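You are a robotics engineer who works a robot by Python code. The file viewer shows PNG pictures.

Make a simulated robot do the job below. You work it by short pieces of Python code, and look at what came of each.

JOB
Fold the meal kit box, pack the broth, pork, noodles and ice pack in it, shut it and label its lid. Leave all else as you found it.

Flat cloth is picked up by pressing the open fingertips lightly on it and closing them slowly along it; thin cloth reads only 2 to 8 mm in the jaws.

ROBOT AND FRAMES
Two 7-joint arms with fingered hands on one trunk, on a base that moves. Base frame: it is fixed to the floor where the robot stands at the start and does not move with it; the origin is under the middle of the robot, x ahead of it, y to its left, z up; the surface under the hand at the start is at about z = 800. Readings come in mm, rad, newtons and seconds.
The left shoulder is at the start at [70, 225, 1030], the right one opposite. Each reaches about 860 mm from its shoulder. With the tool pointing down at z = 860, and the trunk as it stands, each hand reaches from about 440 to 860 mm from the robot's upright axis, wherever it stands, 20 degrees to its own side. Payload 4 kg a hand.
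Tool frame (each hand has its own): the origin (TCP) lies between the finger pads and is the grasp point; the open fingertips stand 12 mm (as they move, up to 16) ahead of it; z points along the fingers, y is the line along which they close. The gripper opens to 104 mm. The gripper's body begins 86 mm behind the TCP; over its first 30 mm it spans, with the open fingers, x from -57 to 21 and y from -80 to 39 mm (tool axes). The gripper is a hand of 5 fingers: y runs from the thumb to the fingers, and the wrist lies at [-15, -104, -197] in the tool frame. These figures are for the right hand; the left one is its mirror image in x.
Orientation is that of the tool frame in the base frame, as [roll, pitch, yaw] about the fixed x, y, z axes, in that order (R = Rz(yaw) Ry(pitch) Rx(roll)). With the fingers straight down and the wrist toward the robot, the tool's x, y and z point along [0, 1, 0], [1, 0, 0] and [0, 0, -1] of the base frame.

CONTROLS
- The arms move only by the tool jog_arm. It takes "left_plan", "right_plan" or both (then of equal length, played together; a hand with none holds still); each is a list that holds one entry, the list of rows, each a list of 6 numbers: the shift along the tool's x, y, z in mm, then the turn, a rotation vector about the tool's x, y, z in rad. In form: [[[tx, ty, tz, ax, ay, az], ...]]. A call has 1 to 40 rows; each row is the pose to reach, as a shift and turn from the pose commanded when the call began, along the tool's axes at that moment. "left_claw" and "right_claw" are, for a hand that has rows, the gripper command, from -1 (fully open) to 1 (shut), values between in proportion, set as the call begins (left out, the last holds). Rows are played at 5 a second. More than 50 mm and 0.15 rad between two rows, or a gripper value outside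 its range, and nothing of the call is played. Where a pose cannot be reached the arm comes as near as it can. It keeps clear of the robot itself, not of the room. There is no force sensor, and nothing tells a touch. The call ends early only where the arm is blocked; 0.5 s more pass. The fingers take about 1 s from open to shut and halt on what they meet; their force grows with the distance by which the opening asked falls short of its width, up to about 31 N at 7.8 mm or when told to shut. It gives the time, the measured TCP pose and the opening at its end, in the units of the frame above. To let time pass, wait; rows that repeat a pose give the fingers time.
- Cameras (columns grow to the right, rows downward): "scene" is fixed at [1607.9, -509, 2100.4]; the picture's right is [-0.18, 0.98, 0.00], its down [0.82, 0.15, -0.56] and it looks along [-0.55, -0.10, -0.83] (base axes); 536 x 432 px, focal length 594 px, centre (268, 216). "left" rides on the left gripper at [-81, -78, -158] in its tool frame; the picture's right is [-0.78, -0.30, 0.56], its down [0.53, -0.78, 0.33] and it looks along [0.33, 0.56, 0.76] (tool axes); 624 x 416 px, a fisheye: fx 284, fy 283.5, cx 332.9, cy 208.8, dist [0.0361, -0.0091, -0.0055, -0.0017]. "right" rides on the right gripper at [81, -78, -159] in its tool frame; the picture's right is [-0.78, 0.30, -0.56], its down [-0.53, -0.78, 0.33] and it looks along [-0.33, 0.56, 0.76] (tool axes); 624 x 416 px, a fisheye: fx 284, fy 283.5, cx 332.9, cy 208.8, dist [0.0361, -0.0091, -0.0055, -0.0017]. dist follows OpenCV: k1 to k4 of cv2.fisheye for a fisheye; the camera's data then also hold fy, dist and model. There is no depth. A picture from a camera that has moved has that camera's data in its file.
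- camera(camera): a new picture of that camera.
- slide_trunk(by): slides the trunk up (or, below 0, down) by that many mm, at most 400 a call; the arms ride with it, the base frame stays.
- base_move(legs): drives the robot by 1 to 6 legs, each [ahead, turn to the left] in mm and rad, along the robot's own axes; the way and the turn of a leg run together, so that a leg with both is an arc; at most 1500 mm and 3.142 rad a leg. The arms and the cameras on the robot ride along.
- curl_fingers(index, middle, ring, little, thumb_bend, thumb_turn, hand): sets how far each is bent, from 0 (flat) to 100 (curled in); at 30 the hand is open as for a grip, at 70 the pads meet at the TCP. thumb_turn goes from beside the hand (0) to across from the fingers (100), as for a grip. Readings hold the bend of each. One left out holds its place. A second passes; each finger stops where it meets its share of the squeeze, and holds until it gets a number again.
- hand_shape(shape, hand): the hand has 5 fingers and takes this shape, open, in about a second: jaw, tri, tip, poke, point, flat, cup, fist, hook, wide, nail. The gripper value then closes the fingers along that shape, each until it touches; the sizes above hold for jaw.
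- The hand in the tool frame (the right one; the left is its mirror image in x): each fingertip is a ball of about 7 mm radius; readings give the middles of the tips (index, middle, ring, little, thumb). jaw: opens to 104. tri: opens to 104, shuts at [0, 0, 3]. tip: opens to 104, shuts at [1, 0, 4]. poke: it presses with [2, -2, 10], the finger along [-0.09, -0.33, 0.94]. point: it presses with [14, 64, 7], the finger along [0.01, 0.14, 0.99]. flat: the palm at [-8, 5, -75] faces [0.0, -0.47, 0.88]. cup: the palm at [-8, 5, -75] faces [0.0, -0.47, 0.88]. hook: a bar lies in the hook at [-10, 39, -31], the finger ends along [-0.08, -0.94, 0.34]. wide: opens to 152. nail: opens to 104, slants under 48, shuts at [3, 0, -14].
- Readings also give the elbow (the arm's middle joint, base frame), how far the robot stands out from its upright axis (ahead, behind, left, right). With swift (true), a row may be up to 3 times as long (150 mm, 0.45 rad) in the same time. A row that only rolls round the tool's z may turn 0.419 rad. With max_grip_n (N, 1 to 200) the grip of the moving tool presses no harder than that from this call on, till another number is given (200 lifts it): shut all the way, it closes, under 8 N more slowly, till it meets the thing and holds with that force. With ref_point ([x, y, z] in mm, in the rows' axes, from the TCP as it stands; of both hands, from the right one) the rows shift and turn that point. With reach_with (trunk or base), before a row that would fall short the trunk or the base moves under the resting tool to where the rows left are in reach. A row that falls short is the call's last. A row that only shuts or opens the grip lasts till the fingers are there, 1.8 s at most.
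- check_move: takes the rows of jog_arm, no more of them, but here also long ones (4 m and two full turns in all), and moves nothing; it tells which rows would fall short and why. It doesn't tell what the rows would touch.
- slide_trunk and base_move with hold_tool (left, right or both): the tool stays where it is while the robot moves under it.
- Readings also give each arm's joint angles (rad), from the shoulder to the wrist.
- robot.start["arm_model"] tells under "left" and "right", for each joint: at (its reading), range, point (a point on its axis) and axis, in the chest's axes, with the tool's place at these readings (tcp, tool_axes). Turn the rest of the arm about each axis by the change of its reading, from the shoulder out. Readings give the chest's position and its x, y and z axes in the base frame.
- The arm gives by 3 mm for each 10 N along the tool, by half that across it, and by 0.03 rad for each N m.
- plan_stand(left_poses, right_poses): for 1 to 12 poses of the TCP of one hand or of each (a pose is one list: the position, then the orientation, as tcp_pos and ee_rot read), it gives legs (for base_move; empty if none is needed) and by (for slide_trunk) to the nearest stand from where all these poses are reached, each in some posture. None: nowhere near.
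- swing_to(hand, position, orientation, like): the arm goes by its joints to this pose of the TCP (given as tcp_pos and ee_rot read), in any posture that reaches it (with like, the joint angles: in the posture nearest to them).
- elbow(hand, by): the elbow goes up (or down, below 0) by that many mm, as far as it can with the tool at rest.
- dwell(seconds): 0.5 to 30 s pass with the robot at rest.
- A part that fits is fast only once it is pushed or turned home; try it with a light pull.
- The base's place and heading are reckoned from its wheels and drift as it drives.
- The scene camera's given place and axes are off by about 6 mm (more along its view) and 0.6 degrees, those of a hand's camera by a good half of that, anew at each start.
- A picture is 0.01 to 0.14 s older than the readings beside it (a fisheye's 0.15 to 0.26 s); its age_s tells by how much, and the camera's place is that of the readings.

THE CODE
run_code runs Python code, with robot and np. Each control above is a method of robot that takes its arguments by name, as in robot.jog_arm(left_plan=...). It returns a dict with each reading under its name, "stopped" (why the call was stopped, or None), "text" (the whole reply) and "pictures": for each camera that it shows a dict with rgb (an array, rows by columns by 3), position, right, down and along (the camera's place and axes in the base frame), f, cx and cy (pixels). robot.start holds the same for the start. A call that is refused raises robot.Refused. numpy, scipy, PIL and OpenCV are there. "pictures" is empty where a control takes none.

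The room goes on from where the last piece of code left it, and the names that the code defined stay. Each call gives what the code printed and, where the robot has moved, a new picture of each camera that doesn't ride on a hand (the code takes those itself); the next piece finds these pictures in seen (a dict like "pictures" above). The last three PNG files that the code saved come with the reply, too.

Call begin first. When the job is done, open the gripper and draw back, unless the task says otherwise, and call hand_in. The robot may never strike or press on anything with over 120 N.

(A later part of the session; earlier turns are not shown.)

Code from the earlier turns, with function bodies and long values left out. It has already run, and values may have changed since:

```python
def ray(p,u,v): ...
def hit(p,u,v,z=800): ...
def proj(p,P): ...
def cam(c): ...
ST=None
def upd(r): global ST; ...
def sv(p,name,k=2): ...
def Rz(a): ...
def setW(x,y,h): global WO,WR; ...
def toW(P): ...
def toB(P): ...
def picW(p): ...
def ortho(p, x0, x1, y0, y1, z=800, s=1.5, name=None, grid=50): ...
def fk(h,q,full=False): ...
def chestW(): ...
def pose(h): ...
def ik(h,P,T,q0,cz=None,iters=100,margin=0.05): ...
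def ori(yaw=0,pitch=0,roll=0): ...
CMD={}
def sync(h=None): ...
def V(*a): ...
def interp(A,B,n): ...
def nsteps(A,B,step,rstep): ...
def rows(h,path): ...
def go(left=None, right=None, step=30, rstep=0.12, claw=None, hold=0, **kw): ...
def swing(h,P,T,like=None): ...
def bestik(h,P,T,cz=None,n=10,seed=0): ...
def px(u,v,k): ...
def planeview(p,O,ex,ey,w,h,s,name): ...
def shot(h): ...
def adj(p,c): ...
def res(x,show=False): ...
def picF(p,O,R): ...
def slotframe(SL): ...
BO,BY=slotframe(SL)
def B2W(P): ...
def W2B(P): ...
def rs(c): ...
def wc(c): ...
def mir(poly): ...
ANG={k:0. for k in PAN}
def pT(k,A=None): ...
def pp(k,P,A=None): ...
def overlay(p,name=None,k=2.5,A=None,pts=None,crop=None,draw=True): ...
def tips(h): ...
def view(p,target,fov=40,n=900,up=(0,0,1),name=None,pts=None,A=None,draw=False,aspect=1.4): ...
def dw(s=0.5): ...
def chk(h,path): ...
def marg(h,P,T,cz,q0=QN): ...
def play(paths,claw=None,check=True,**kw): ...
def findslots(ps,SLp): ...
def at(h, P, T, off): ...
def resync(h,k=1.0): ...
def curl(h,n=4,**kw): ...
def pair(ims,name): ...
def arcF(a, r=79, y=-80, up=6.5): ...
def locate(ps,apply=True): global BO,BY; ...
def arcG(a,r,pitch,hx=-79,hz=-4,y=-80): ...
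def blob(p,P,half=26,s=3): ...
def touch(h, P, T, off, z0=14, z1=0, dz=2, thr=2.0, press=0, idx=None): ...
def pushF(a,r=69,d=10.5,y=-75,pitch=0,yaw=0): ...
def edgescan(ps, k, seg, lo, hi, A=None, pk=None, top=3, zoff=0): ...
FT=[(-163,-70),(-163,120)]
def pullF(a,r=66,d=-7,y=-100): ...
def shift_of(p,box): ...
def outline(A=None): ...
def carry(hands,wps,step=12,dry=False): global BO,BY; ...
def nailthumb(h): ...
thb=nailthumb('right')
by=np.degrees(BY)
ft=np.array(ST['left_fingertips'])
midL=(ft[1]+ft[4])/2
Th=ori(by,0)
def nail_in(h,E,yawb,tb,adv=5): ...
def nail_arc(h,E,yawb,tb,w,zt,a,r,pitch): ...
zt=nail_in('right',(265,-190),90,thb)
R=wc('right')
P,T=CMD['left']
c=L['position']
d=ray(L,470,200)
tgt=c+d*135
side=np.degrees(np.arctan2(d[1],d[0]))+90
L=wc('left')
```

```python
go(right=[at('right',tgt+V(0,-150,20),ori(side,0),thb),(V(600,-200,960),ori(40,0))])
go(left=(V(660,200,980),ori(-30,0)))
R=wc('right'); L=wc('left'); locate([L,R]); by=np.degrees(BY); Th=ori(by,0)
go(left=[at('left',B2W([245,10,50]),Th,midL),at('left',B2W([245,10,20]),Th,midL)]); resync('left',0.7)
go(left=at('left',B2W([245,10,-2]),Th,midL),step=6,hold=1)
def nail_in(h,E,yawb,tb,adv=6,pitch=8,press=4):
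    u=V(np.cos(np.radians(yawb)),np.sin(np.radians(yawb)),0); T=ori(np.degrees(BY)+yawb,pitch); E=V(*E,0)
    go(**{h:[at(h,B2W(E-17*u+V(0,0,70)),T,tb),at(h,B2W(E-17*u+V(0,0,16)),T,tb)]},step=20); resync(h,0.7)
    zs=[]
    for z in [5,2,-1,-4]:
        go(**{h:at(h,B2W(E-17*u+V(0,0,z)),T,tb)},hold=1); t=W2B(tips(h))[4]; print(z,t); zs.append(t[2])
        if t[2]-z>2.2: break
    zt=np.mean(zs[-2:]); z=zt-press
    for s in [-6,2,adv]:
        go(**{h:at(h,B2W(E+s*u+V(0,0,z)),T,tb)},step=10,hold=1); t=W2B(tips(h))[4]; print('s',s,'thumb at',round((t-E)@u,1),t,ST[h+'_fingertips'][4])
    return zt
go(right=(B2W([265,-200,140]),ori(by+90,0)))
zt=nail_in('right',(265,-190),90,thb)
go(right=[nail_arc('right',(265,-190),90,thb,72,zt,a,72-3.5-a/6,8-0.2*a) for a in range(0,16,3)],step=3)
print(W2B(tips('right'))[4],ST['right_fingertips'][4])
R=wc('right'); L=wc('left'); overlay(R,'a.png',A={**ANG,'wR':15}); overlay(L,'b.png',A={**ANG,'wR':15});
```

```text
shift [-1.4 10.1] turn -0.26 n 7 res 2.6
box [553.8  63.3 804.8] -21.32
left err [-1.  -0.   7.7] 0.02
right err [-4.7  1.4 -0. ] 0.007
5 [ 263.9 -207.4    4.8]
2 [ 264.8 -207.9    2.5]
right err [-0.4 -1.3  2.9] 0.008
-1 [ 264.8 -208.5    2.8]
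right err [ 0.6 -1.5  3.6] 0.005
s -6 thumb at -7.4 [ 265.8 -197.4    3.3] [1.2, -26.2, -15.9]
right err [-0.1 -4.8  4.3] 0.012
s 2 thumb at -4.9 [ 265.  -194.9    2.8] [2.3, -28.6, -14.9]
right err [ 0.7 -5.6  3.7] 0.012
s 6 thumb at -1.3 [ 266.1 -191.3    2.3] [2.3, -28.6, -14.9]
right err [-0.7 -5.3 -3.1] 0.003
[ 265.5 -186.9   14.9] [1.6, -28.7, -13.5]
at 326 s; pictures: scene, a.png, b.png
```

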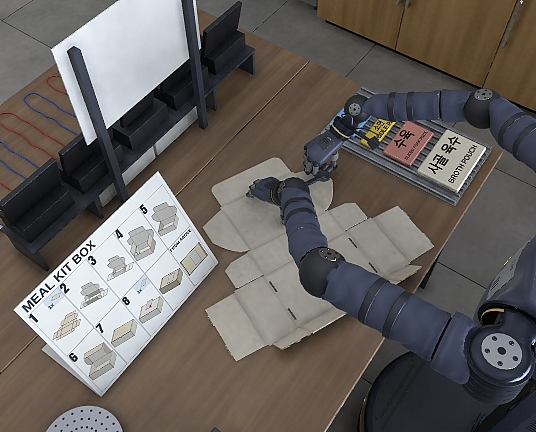

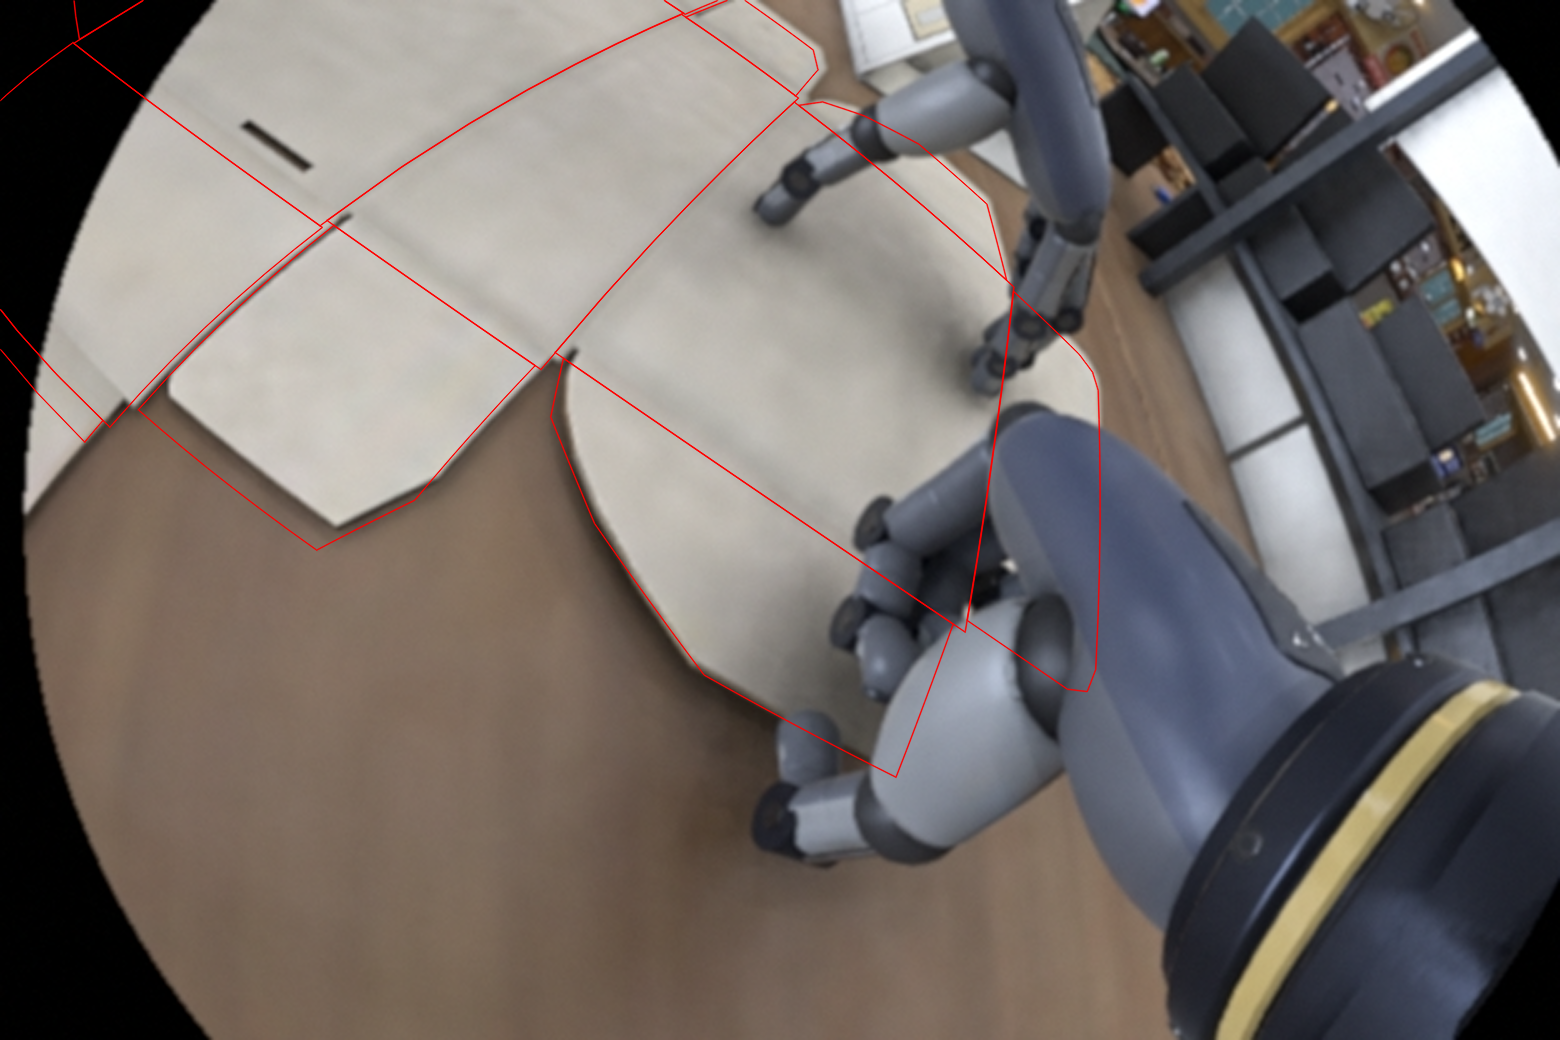

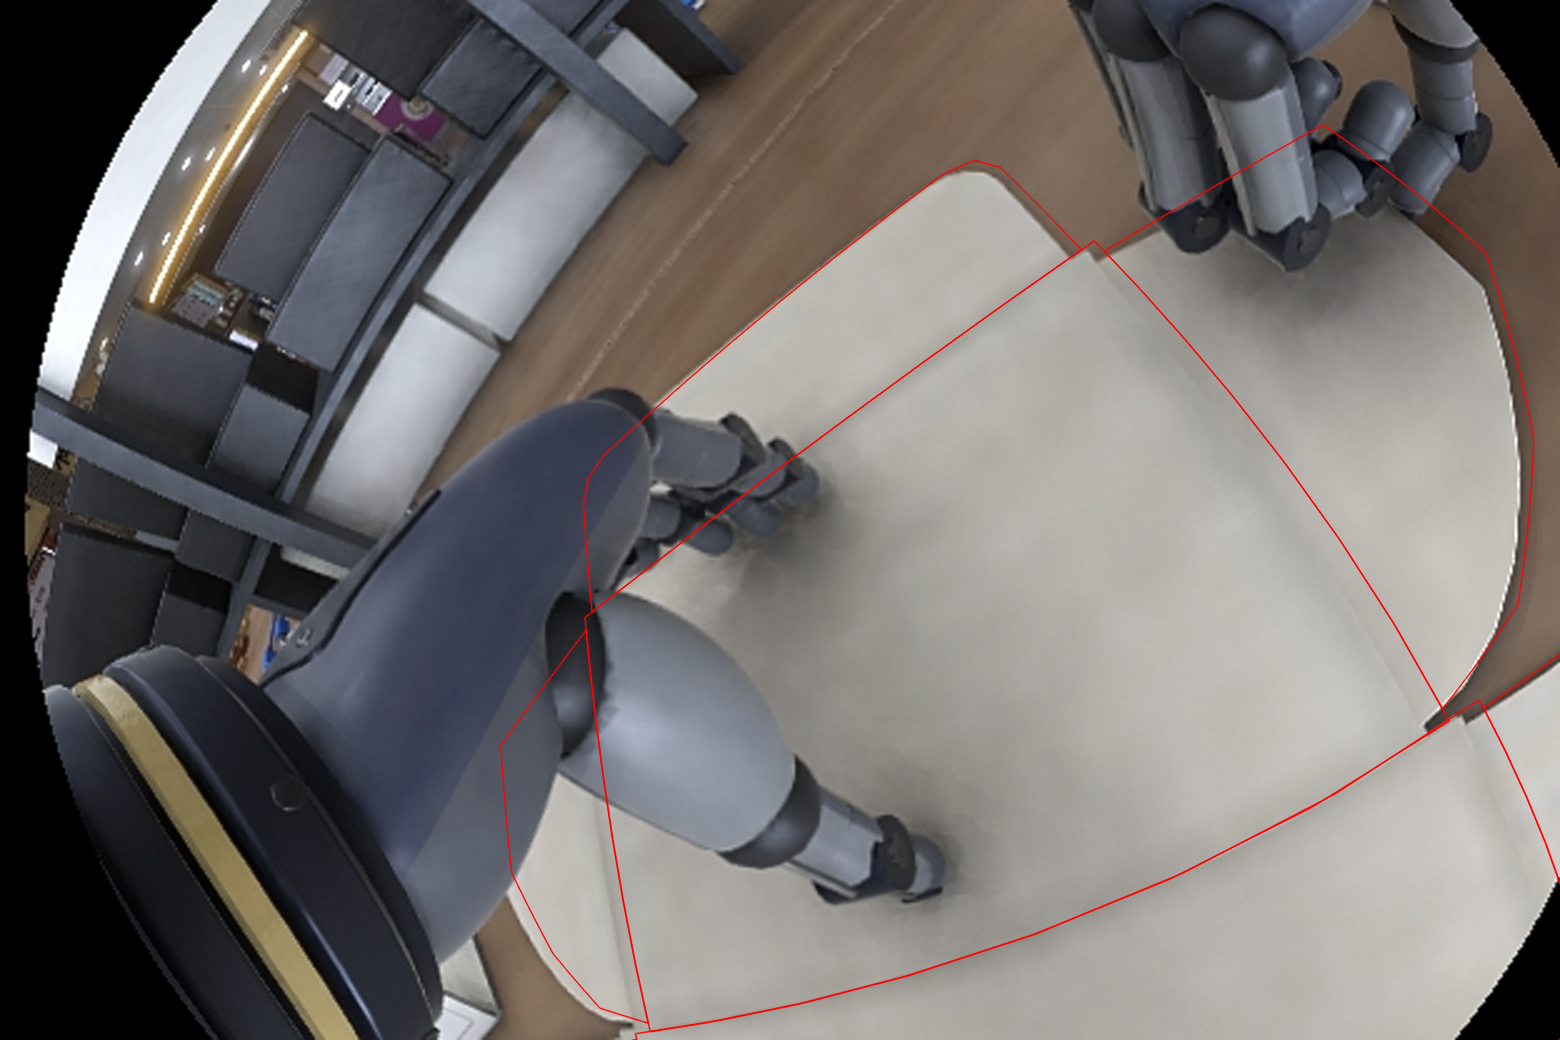

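```python
def nail_arc2(h,H,yawb,tb,a,r,pitch):
    u=V(np.cos(np.radians(yawb)),np.sin(np.radians(yawb)),0); a=np.radians(a)
    return at(h,B2W(V(*H)-r*np.cos(a)*u+V(0,0,r*np.sin(a))),ori(np.degrees(BY)+yawb,pitch),tb+V(0,4.5,6))
print(W2B(CMD['right'][0]+CMD['right'][1]@(thb+V(0,4.5,6))))
H=(265,-111,-3)
go(right=[nail_arc2('right',H,90,thb,a,max(65,min(68,63+(a-10)/4)),8-0.35*a) for a in range(18,63,4)],step=4)
print(W2B(tips('right'))[4],ST['right_fingertips'][4])
R=wc('right'); overlay(R,'a.png',A={**ANG,'wR':60})
go(right=[nail_arc2('right',H,90,thb,58,82,-12),nail_arc2('right',H,90,thb,50,130,0)],step=8)
R=wc('right'); L=wc('left'); locate([L,R]); edgescan([L,R],'wR',[(236,-190),(295,-190)],5,60); overlay(R,'b.png',A={**ANG,'wR':35});
```

```text
[ 265.  -174.3   14.1]
right err [ 0.6 -3.7  0.9] 0.007
[ 266.5 -151.2   65.1] [1.1, -28.1, -14.8]
shift [ 0.5 15.1] turn -0.41 n 3 res 2.5
box [559.8  77.2 804.8] -21.73
wR [(29.5, 0.6), (32.5, 0.6), (31.0, 0.6)]
wR [(28.0, 14.9), (56.0, 3.1), (51.0, 2.8)]
at 337 s; pictures: scene, a.png, b.png
```

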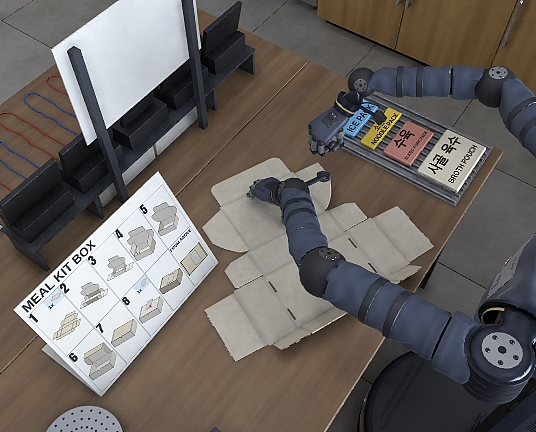

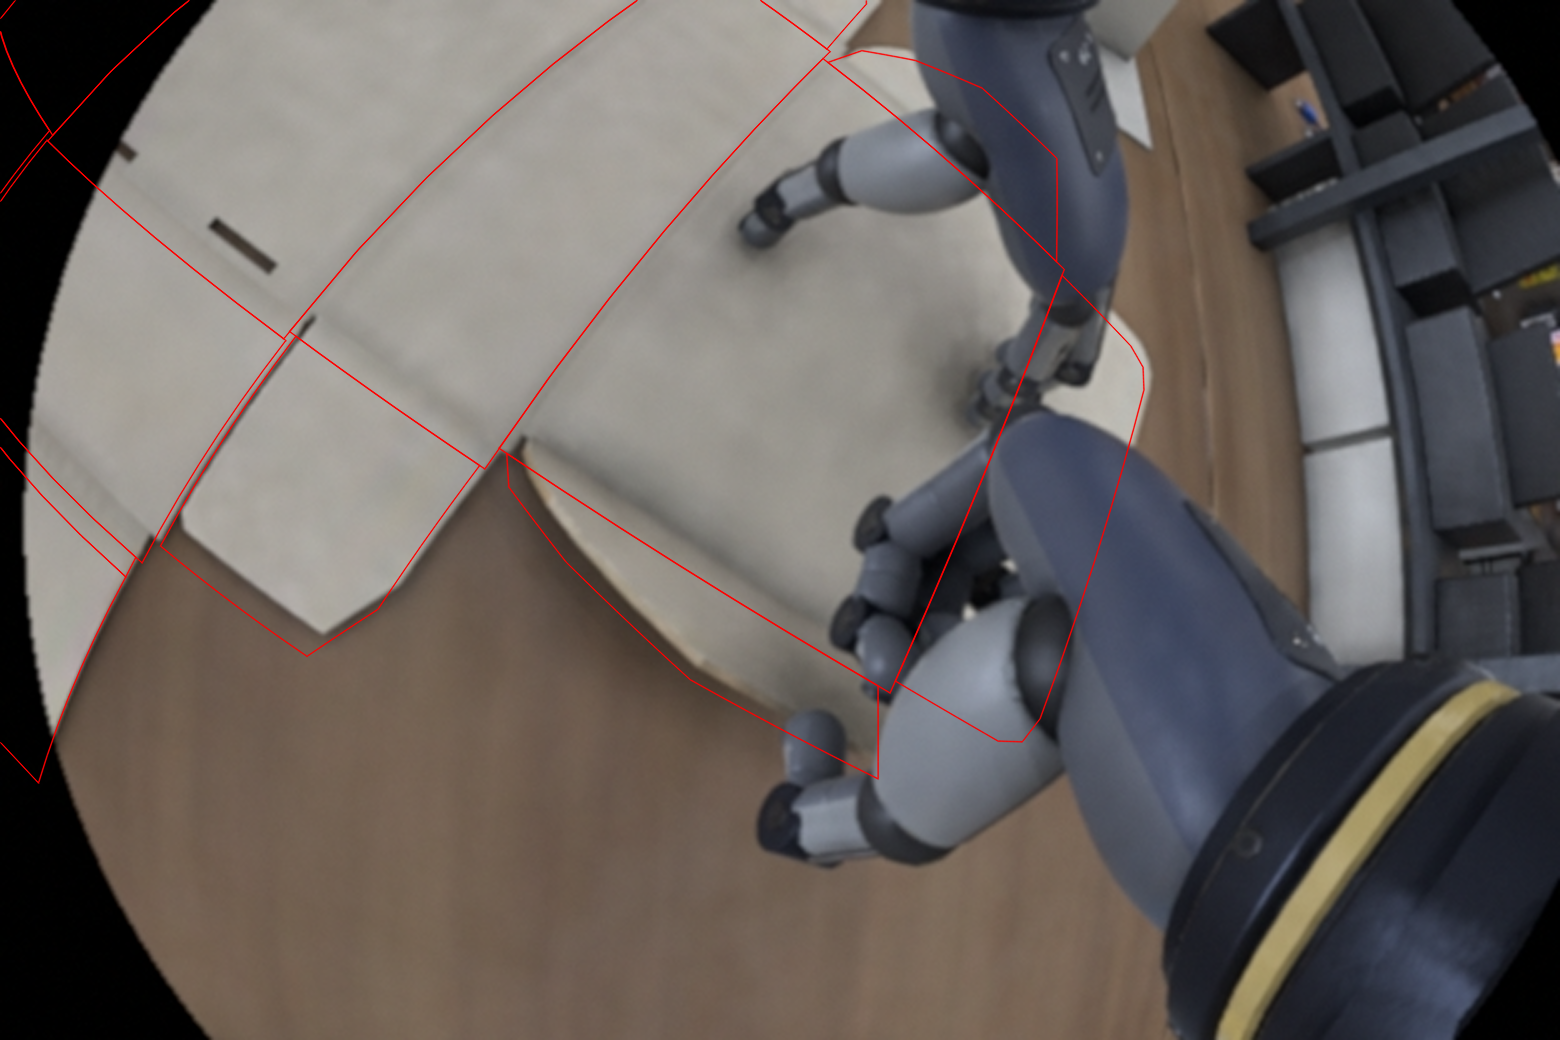

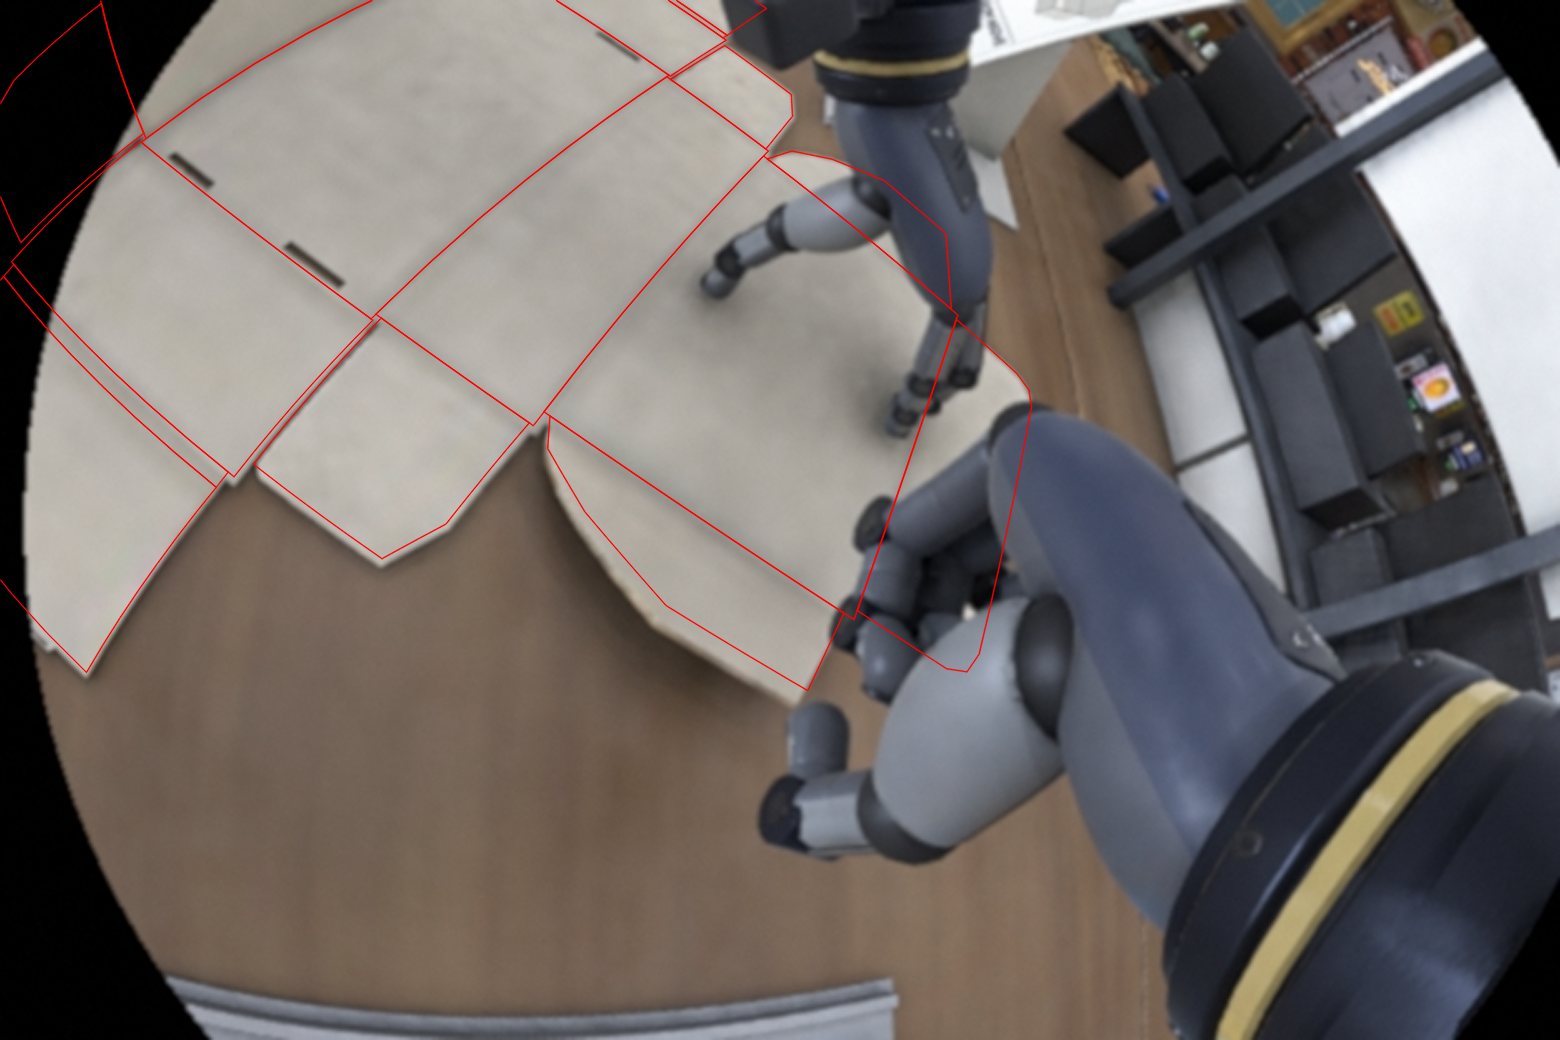

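```python
ANG['wR']=30
P,T=CMD['left']; go(left=[(P+V(0,0,70),T),(V(600,230,980),ori(-35,0))],right=(V(620,-250,980),ori(60,0)))
upd(robot.hand_shape(shape='flat',hand='left')); upd(robot.hand_shape(shape='flat',hand='right')); dw(1.5)
print(curl('right',thumb_turn=95,thumb_bend=100)); dw(.5)
print(ST['left_fingertips'],ST['right_fingertips'])
R=wc('right'); L=wc('left'); locate([L,R]); by=np.degrees(BY)
ixR=np.array(ST['right_fingertips'][0]); mdL=np.array(ST['left_fingertips'][1])
def pushB(a,y=-105,d=10):
    r=np.interp(a,[10,25,40,55,70],[123,112,94,80,70]); yw=np.interp(a,[25,60,110,150],[90,115,115,100]); a=np.radians(a)
    return at('right',B2W([82+r*np.cos(a)+d*np.sin(a),y,-1+r*np.sin(a)-d*np.cos(a)]),ori(np.degrees(BY)+yw,0),ixR)
for dx in [0,50,90]:
  for cz in [1130,1200]:
    print(dx,cz,[round(marg('right',pushB(a)[0]+V(dx,0,0),pushB(a)[1],cz)[0],2) for a in [10,40,60,90,150]],[round(marg('left',*(lambda p:(p[0]+V(dx,0,0),p[1]))(at('left',B2W([-40,-40,7]),ori(by+yw,12),mdL)),cz)[0],2) for yw in [0,-15,-30]])
overlay(R,'b.png');
```

```text
left err [-3.2 -1.2  0.1] 0.005
[1.0, 0.0, 0.0, 0.0, 98.0, 6.0]
[[-12.1, 96.7, -24.8], [10.7, 105.7, -19.6], [33.2, 98.2, -24.0], [54.4, 73.1, -32.5], [-41.8, 57.5, -47.2]] [[12.8, 95.5, -24.1], [-10.6, 106.6, -18.3], [-33.3, 96.9, -23.5], [-55.7, 76.5, -36.7], [38.9, 41.1, -46.4]]
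shift [ 0.8 -4.2] turn -0.2 n 8 res 2.4
box [559.   72.9 804.8] -21.93
0 1130 [np.float64(1.0), np.float64(0.86), np.float64(0.71), np.float64(0.76), np.float64(0.54)] [-1, np.float64(0.03), np.float64(0.14)]
0 1200 [np.float64(1.08), np.float64(0.95), np.float64(0.78), np.float64(0.85), np.float64(0.64)] [np.float64(0.21), np.float64(0.23), np.float64(0.32)]
50 1130 [np.float64(0.92), np.float64(0.79), np.float64(0.63), np.float64(0.69), np.float64(0.74)] [np.float64(0.11), np.float64(0.15), np.float64(0.27)]
50 1200 [np.float64(0.85), np.float64(0.86), np.float64(0.7), np.float64(0.76), np.float64(0.84)] [np.float64(0.3), np.float64(0.33), np.float64(0.44)]
90 1130 [np.float64(0.68), np.float64(0.72), np.float64(0.56), np.float64(0.62), np.float64(0.91)] [np.float64(0.21), np.float64(0.26), np.float64(0.39)]
90 1200 [np.float64(0.4), np.float64(0.66), np.float64(0.42), np.float64(0.69), np.float64(1.01)] [np.float64(0.38), np.float64(0.43), np.float64(0.55)]
at 352 s; pictures: scene, b.png
```

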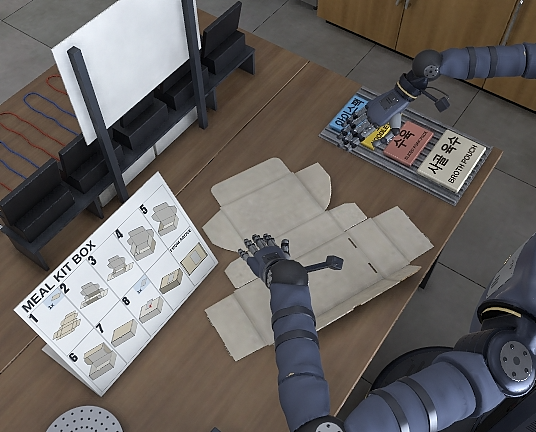

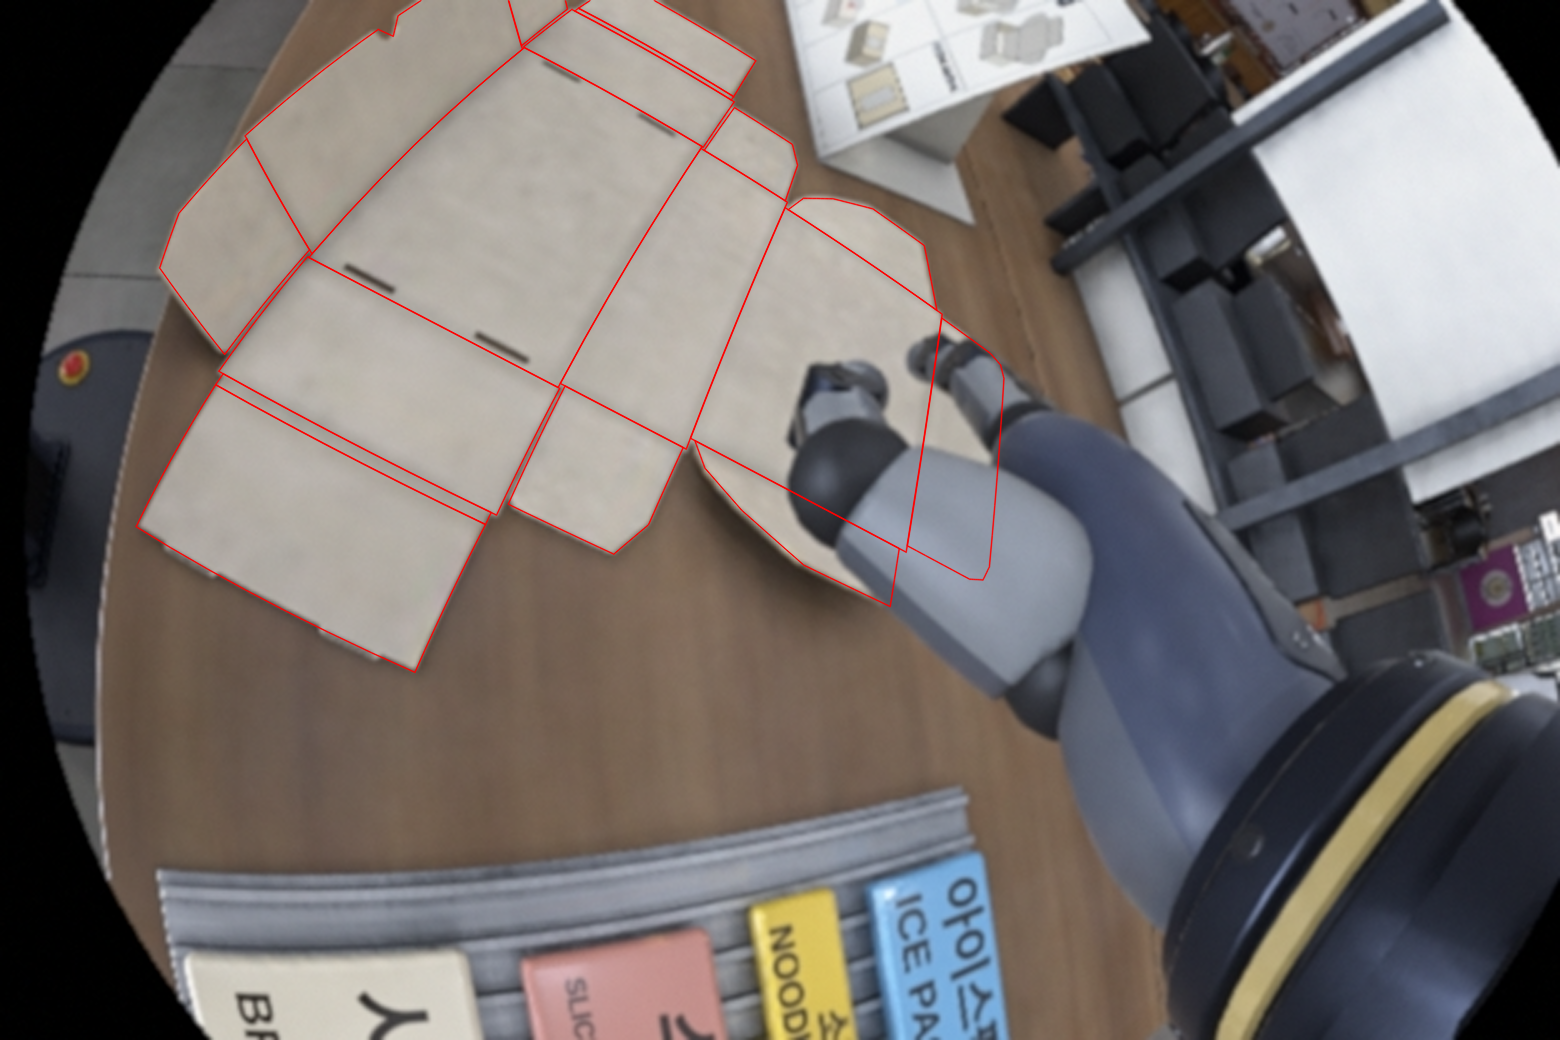

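```python
print(curl('right',thumb_bend=20)); print(curl('right',thumb_turn=97)); print(ST['right_fingertips'][4]); print(curl('right',thumb_bend=100)); dw(.5); print(ST['right_fingertips'],ST['right_bend'])
upd(robot.base_move(legs=[[-50,0]])); upd(robot.slide_trunk(by=1200-ST['chest position'][2])); sync()
print(toW([*ST['robot x, y, heading'][:2],0]),ST['chest position'])
R=wc('right'); L=wc('left'); locate([L,R]); by=np.degrees(BY); overlay(R,'b.png');
```

```text
[1.0, 0.0, 0.0, 0.0, 26.0, 94.0]
[1.0, 0.0, 0.0, 0.0, 24.0, 99.0]
[5.4, -68.2, -2.1]
[1.0, 0.0, 0.0, 0.0, 100.0, 39.0]
[[12.8, 95.5, -24.1], [-10.6, 106.6, -18.3], [-33.3, 96.9, -23.5], [-55.7, 76.5, -36.7], [30.5, 38.2, -39.4]] [1.0, 0.0, 0.0, 0.0, 100.0, 17.0]
[35.2  1.9  0. ] [1030.7, -3.0, 1196.7]
shift [ 1.1 -0.1] turn 0.1 n 7 res 3.0
box [560.   72.4 804.8] -21.83
at 363 s; pictures: scene, b.png
```

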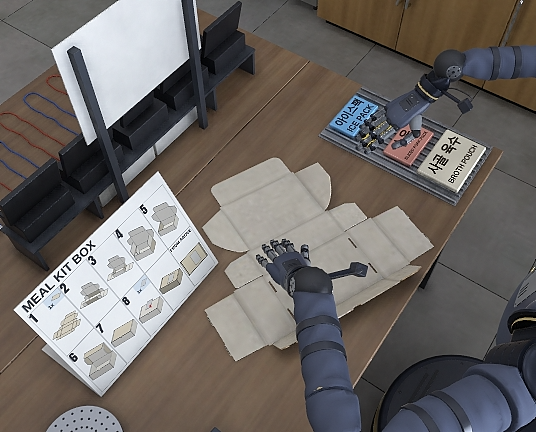

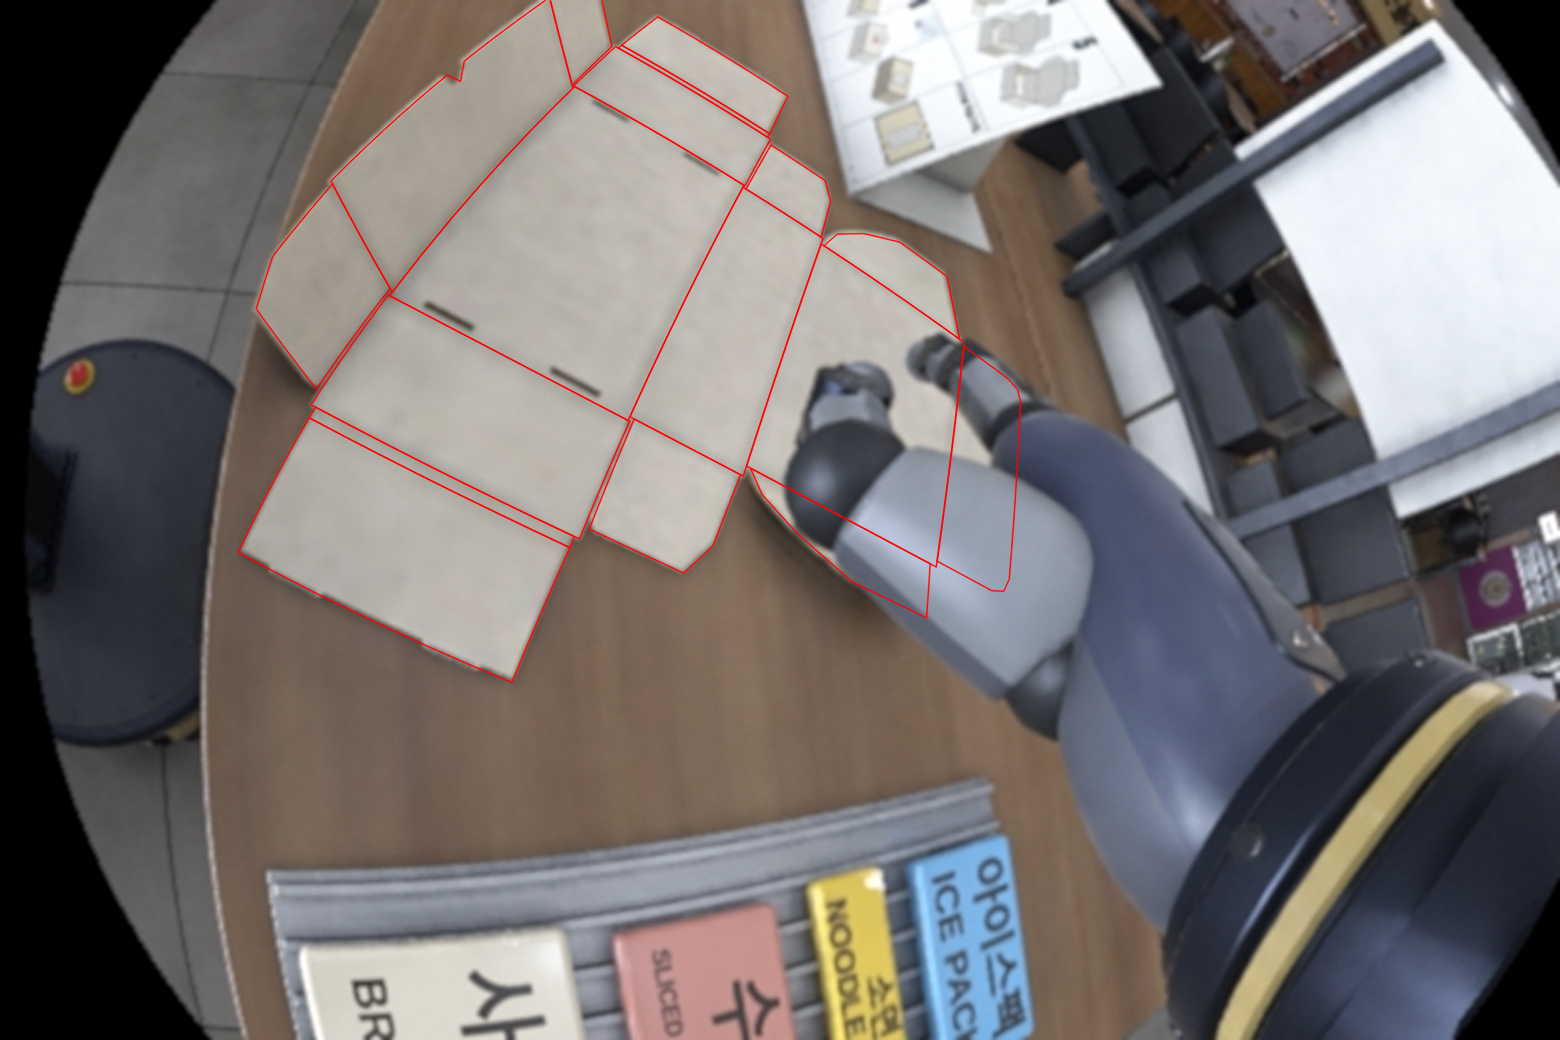

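```python
upd(robot.hand_shape(shape='poke',hand='right')); dw(1); print(curl('right',index=0,middle=0,ring=0,little=0)); dw(.5); print(ST['right_fingertips'])
ixR=np.array(ST['right_fingertips'][0]); mdL=np.array(ST['left_fingertips'][1])
Th=ori(by-15,10)
go(left=[at('left',B2W([-40,-40,110]),Th,mdL)])
zh=touch('left',(-35,-40),Th,mdL,z0=10,z1=-14,dz=4,thr=4.0)
print(ST['left_fingertips'],W2B(tips('left')))
R=wc('right'); L=wc('left'); locate([L,R]); by=np.degrees(BY); overlay(R,'b.png'); overlay(L,'a.png');
```

```text
[1.0, 0.0, 0.0, 1.0, 100.0, 100.0]
[[11.7, 95.0, -25.0], [-11.2, 106.2, -19.2], [-33.5, 97.2, -24.1], [-52.9, 76.1, -36.2], [5.6, -3.4, -40.6]]
left err [-2.  -2.  -3.9] 0.004
left err [-2.4 -0.8 -1.8] 0.003
10 lag -1.5 tips z [12.4  8.4 11.4 15.5 27.5]
6 lag 0.5 tips z [10.5  6.5  9.5 13.6 25.3]
2 lag 0.4 tips z [ 6.8  4.3  5.8 10.1 20. ]
-2 lag 2.3 tips z [ 5.2  3.8  3.9  8.7 19. ]
left err [ 2.1 -1.5  3.9] 0.027
-6 lag 3.9 tips z [ 5.5  3.6  3.2  7.3 18.3]
left err [ 2.6 -3.   5.6] 0.038
-10 lag 5.6 tips z [ 3.3  2.5  3.7  5.8 15.4]
[[-11.7, 96.6, -25.6], [10.7, 108.4, -22.1], [32.7, 98.3, -25.4], [54.8, 73.3, -32.8], [-40.0, 56.4, -46.8]] [[-48.6 -60.8   3.3]
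 [-31.  -42.4   2.5]
 [-35.4 -18.4   3.7]
 [-54.8   9.7   5.8]
 [-98.3 -76.8  15.4]]
shift [0.3 2.1] turn 1.05 n 6 res 7.6
box [561.   74.2 804.8] -20.78
at 379 s; pictures: scene, b.png, a.png
```

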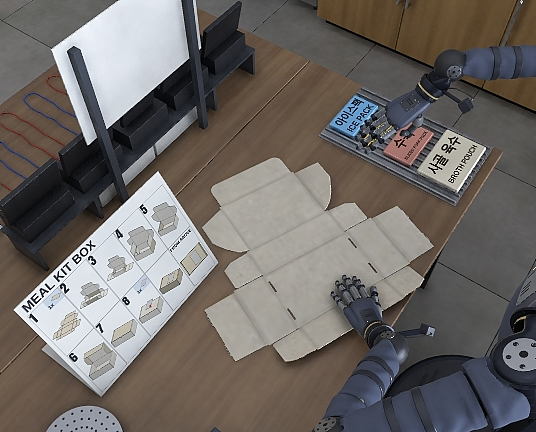

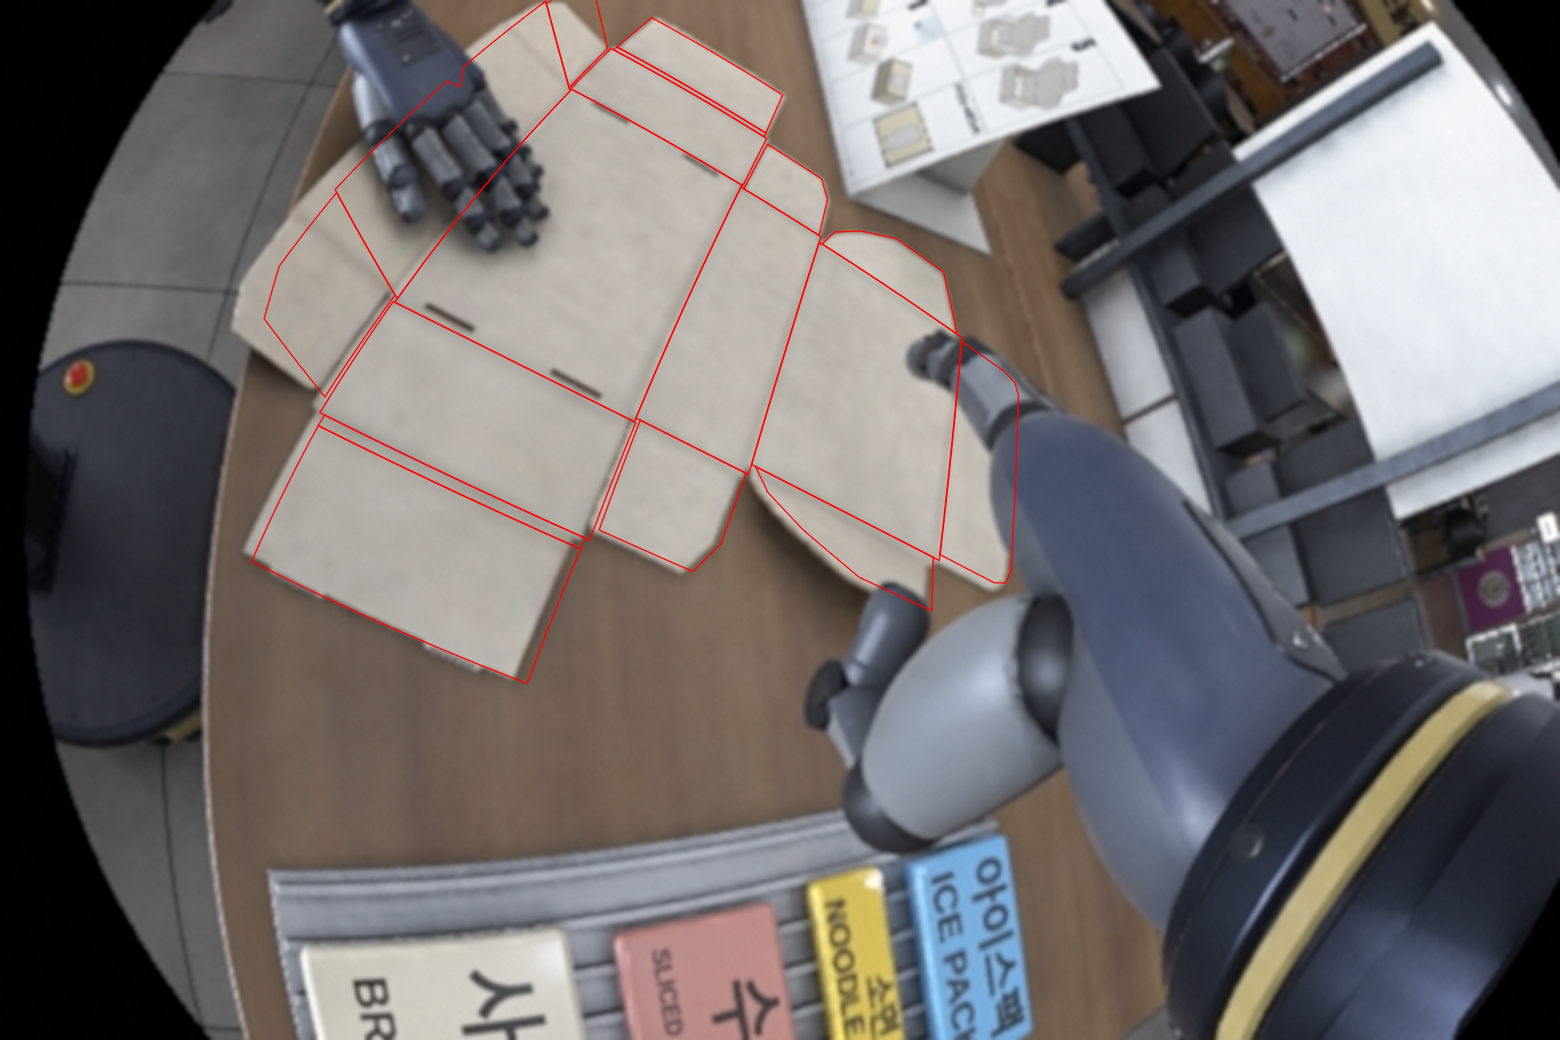

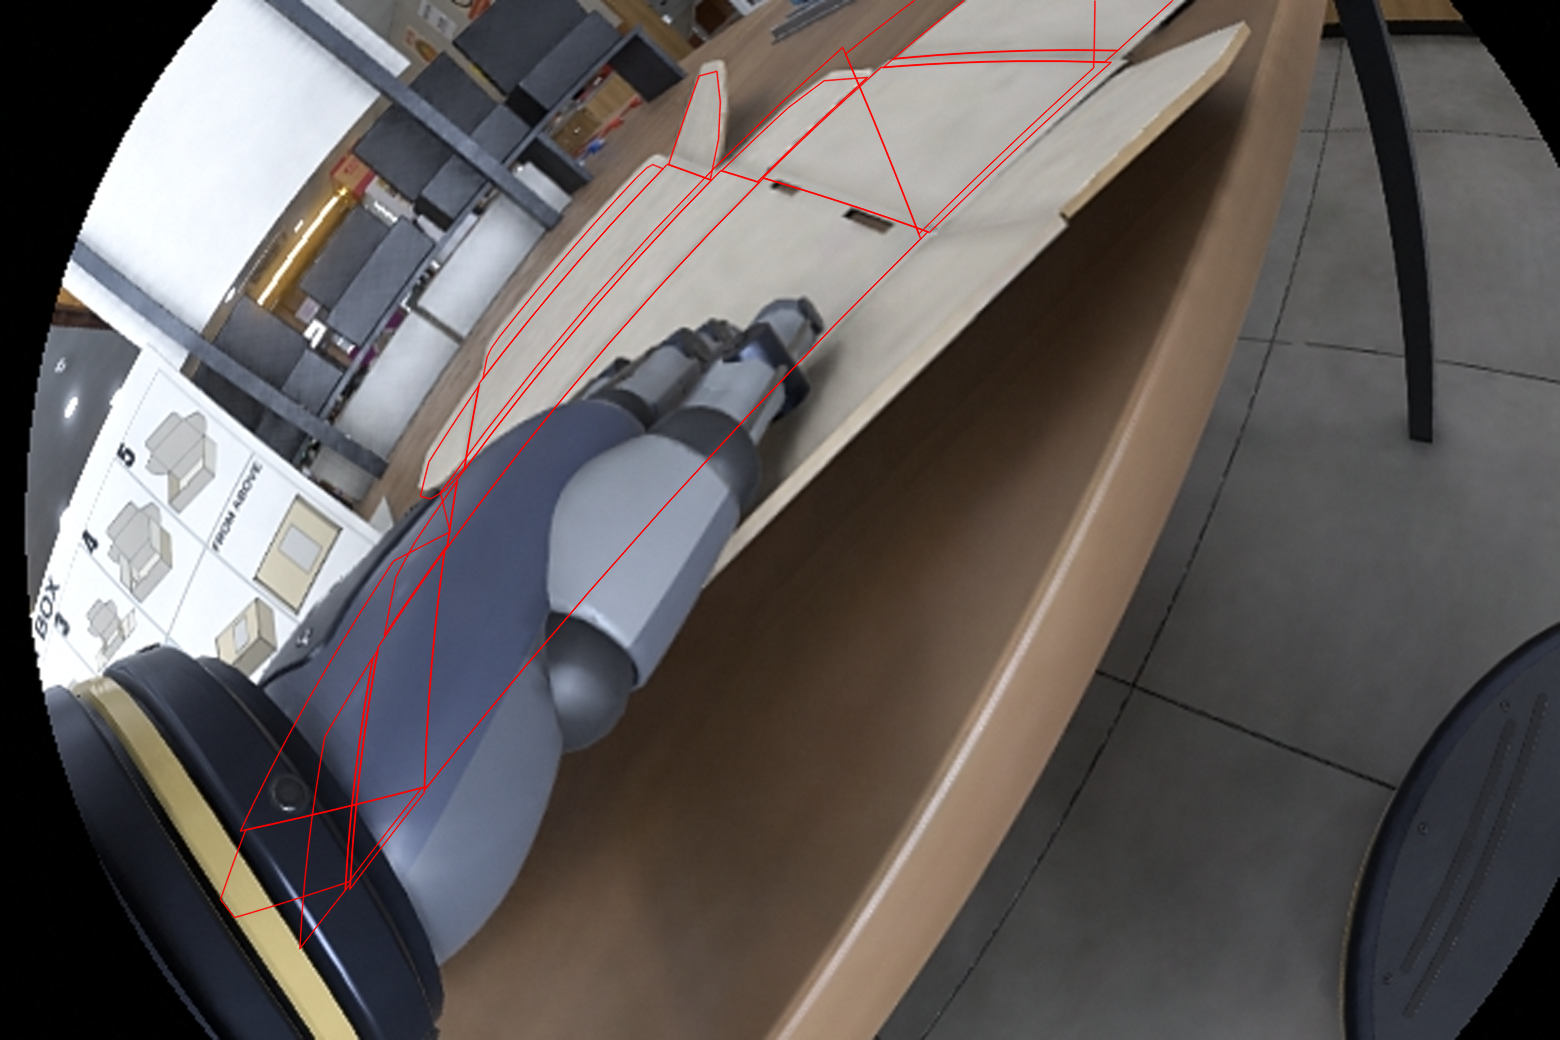

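```python
locate([R]); by=np.degrees(BY); ANG['F']=14
T=ori(by+90,0)
go(right=[at('right',B2W([208,-235,90]),T,ixR),at('right',B2W([208,-235,22]),T,ixR)],step=20); resync('right',0.7)
go(right=[at('right',B2W([208,-215,11]),T,ixR),at('right',B2W([208,-160,11]),T,ixR)],step=10)
print(W2B(tips('right')))
go(right=[at('right',B2W([208,-140,20]),T,ixR),at('right',B2W([206,-115,26]),T,ixR),pushB(20),pushB(25)],step=6)
print(W2B(tips('right')))
R=wc('right'); L=wc('left'); S=wc('scene'); A={**ANG,'B':25}; overlay(R,'b.png',A=A); overlay(L,'a.png',A=A); overlay(S,'s.png',4,A=A,crop=(150,100,470,400));
```

```text
shift [-2.3  2.3] turn -0.86 n 4 res 2.0
box [559.7  77.2 804.8] -21.64
[[ 207.6 -161.4    9.7]
 [ 231.5 -145.8    9.6]
 [ 252.8 -158.9    8.9]
 [ 272.3 -179.9   21. ]
 [ 214.2 -259.7   25.4]]
right err [ 1.1 -3.9 -1.6] 0.01
[[ 189.1 -108.3   34.4]
 [ 213.2  -97.2   29.4]
 [ 234.2 -105.7   34. ]
 [ 255.3 -127.3   46.6]
 [ 196.2 -206.3   51.3]]
at 388 s; pictures: scene, b.png, a.png, s.png
```

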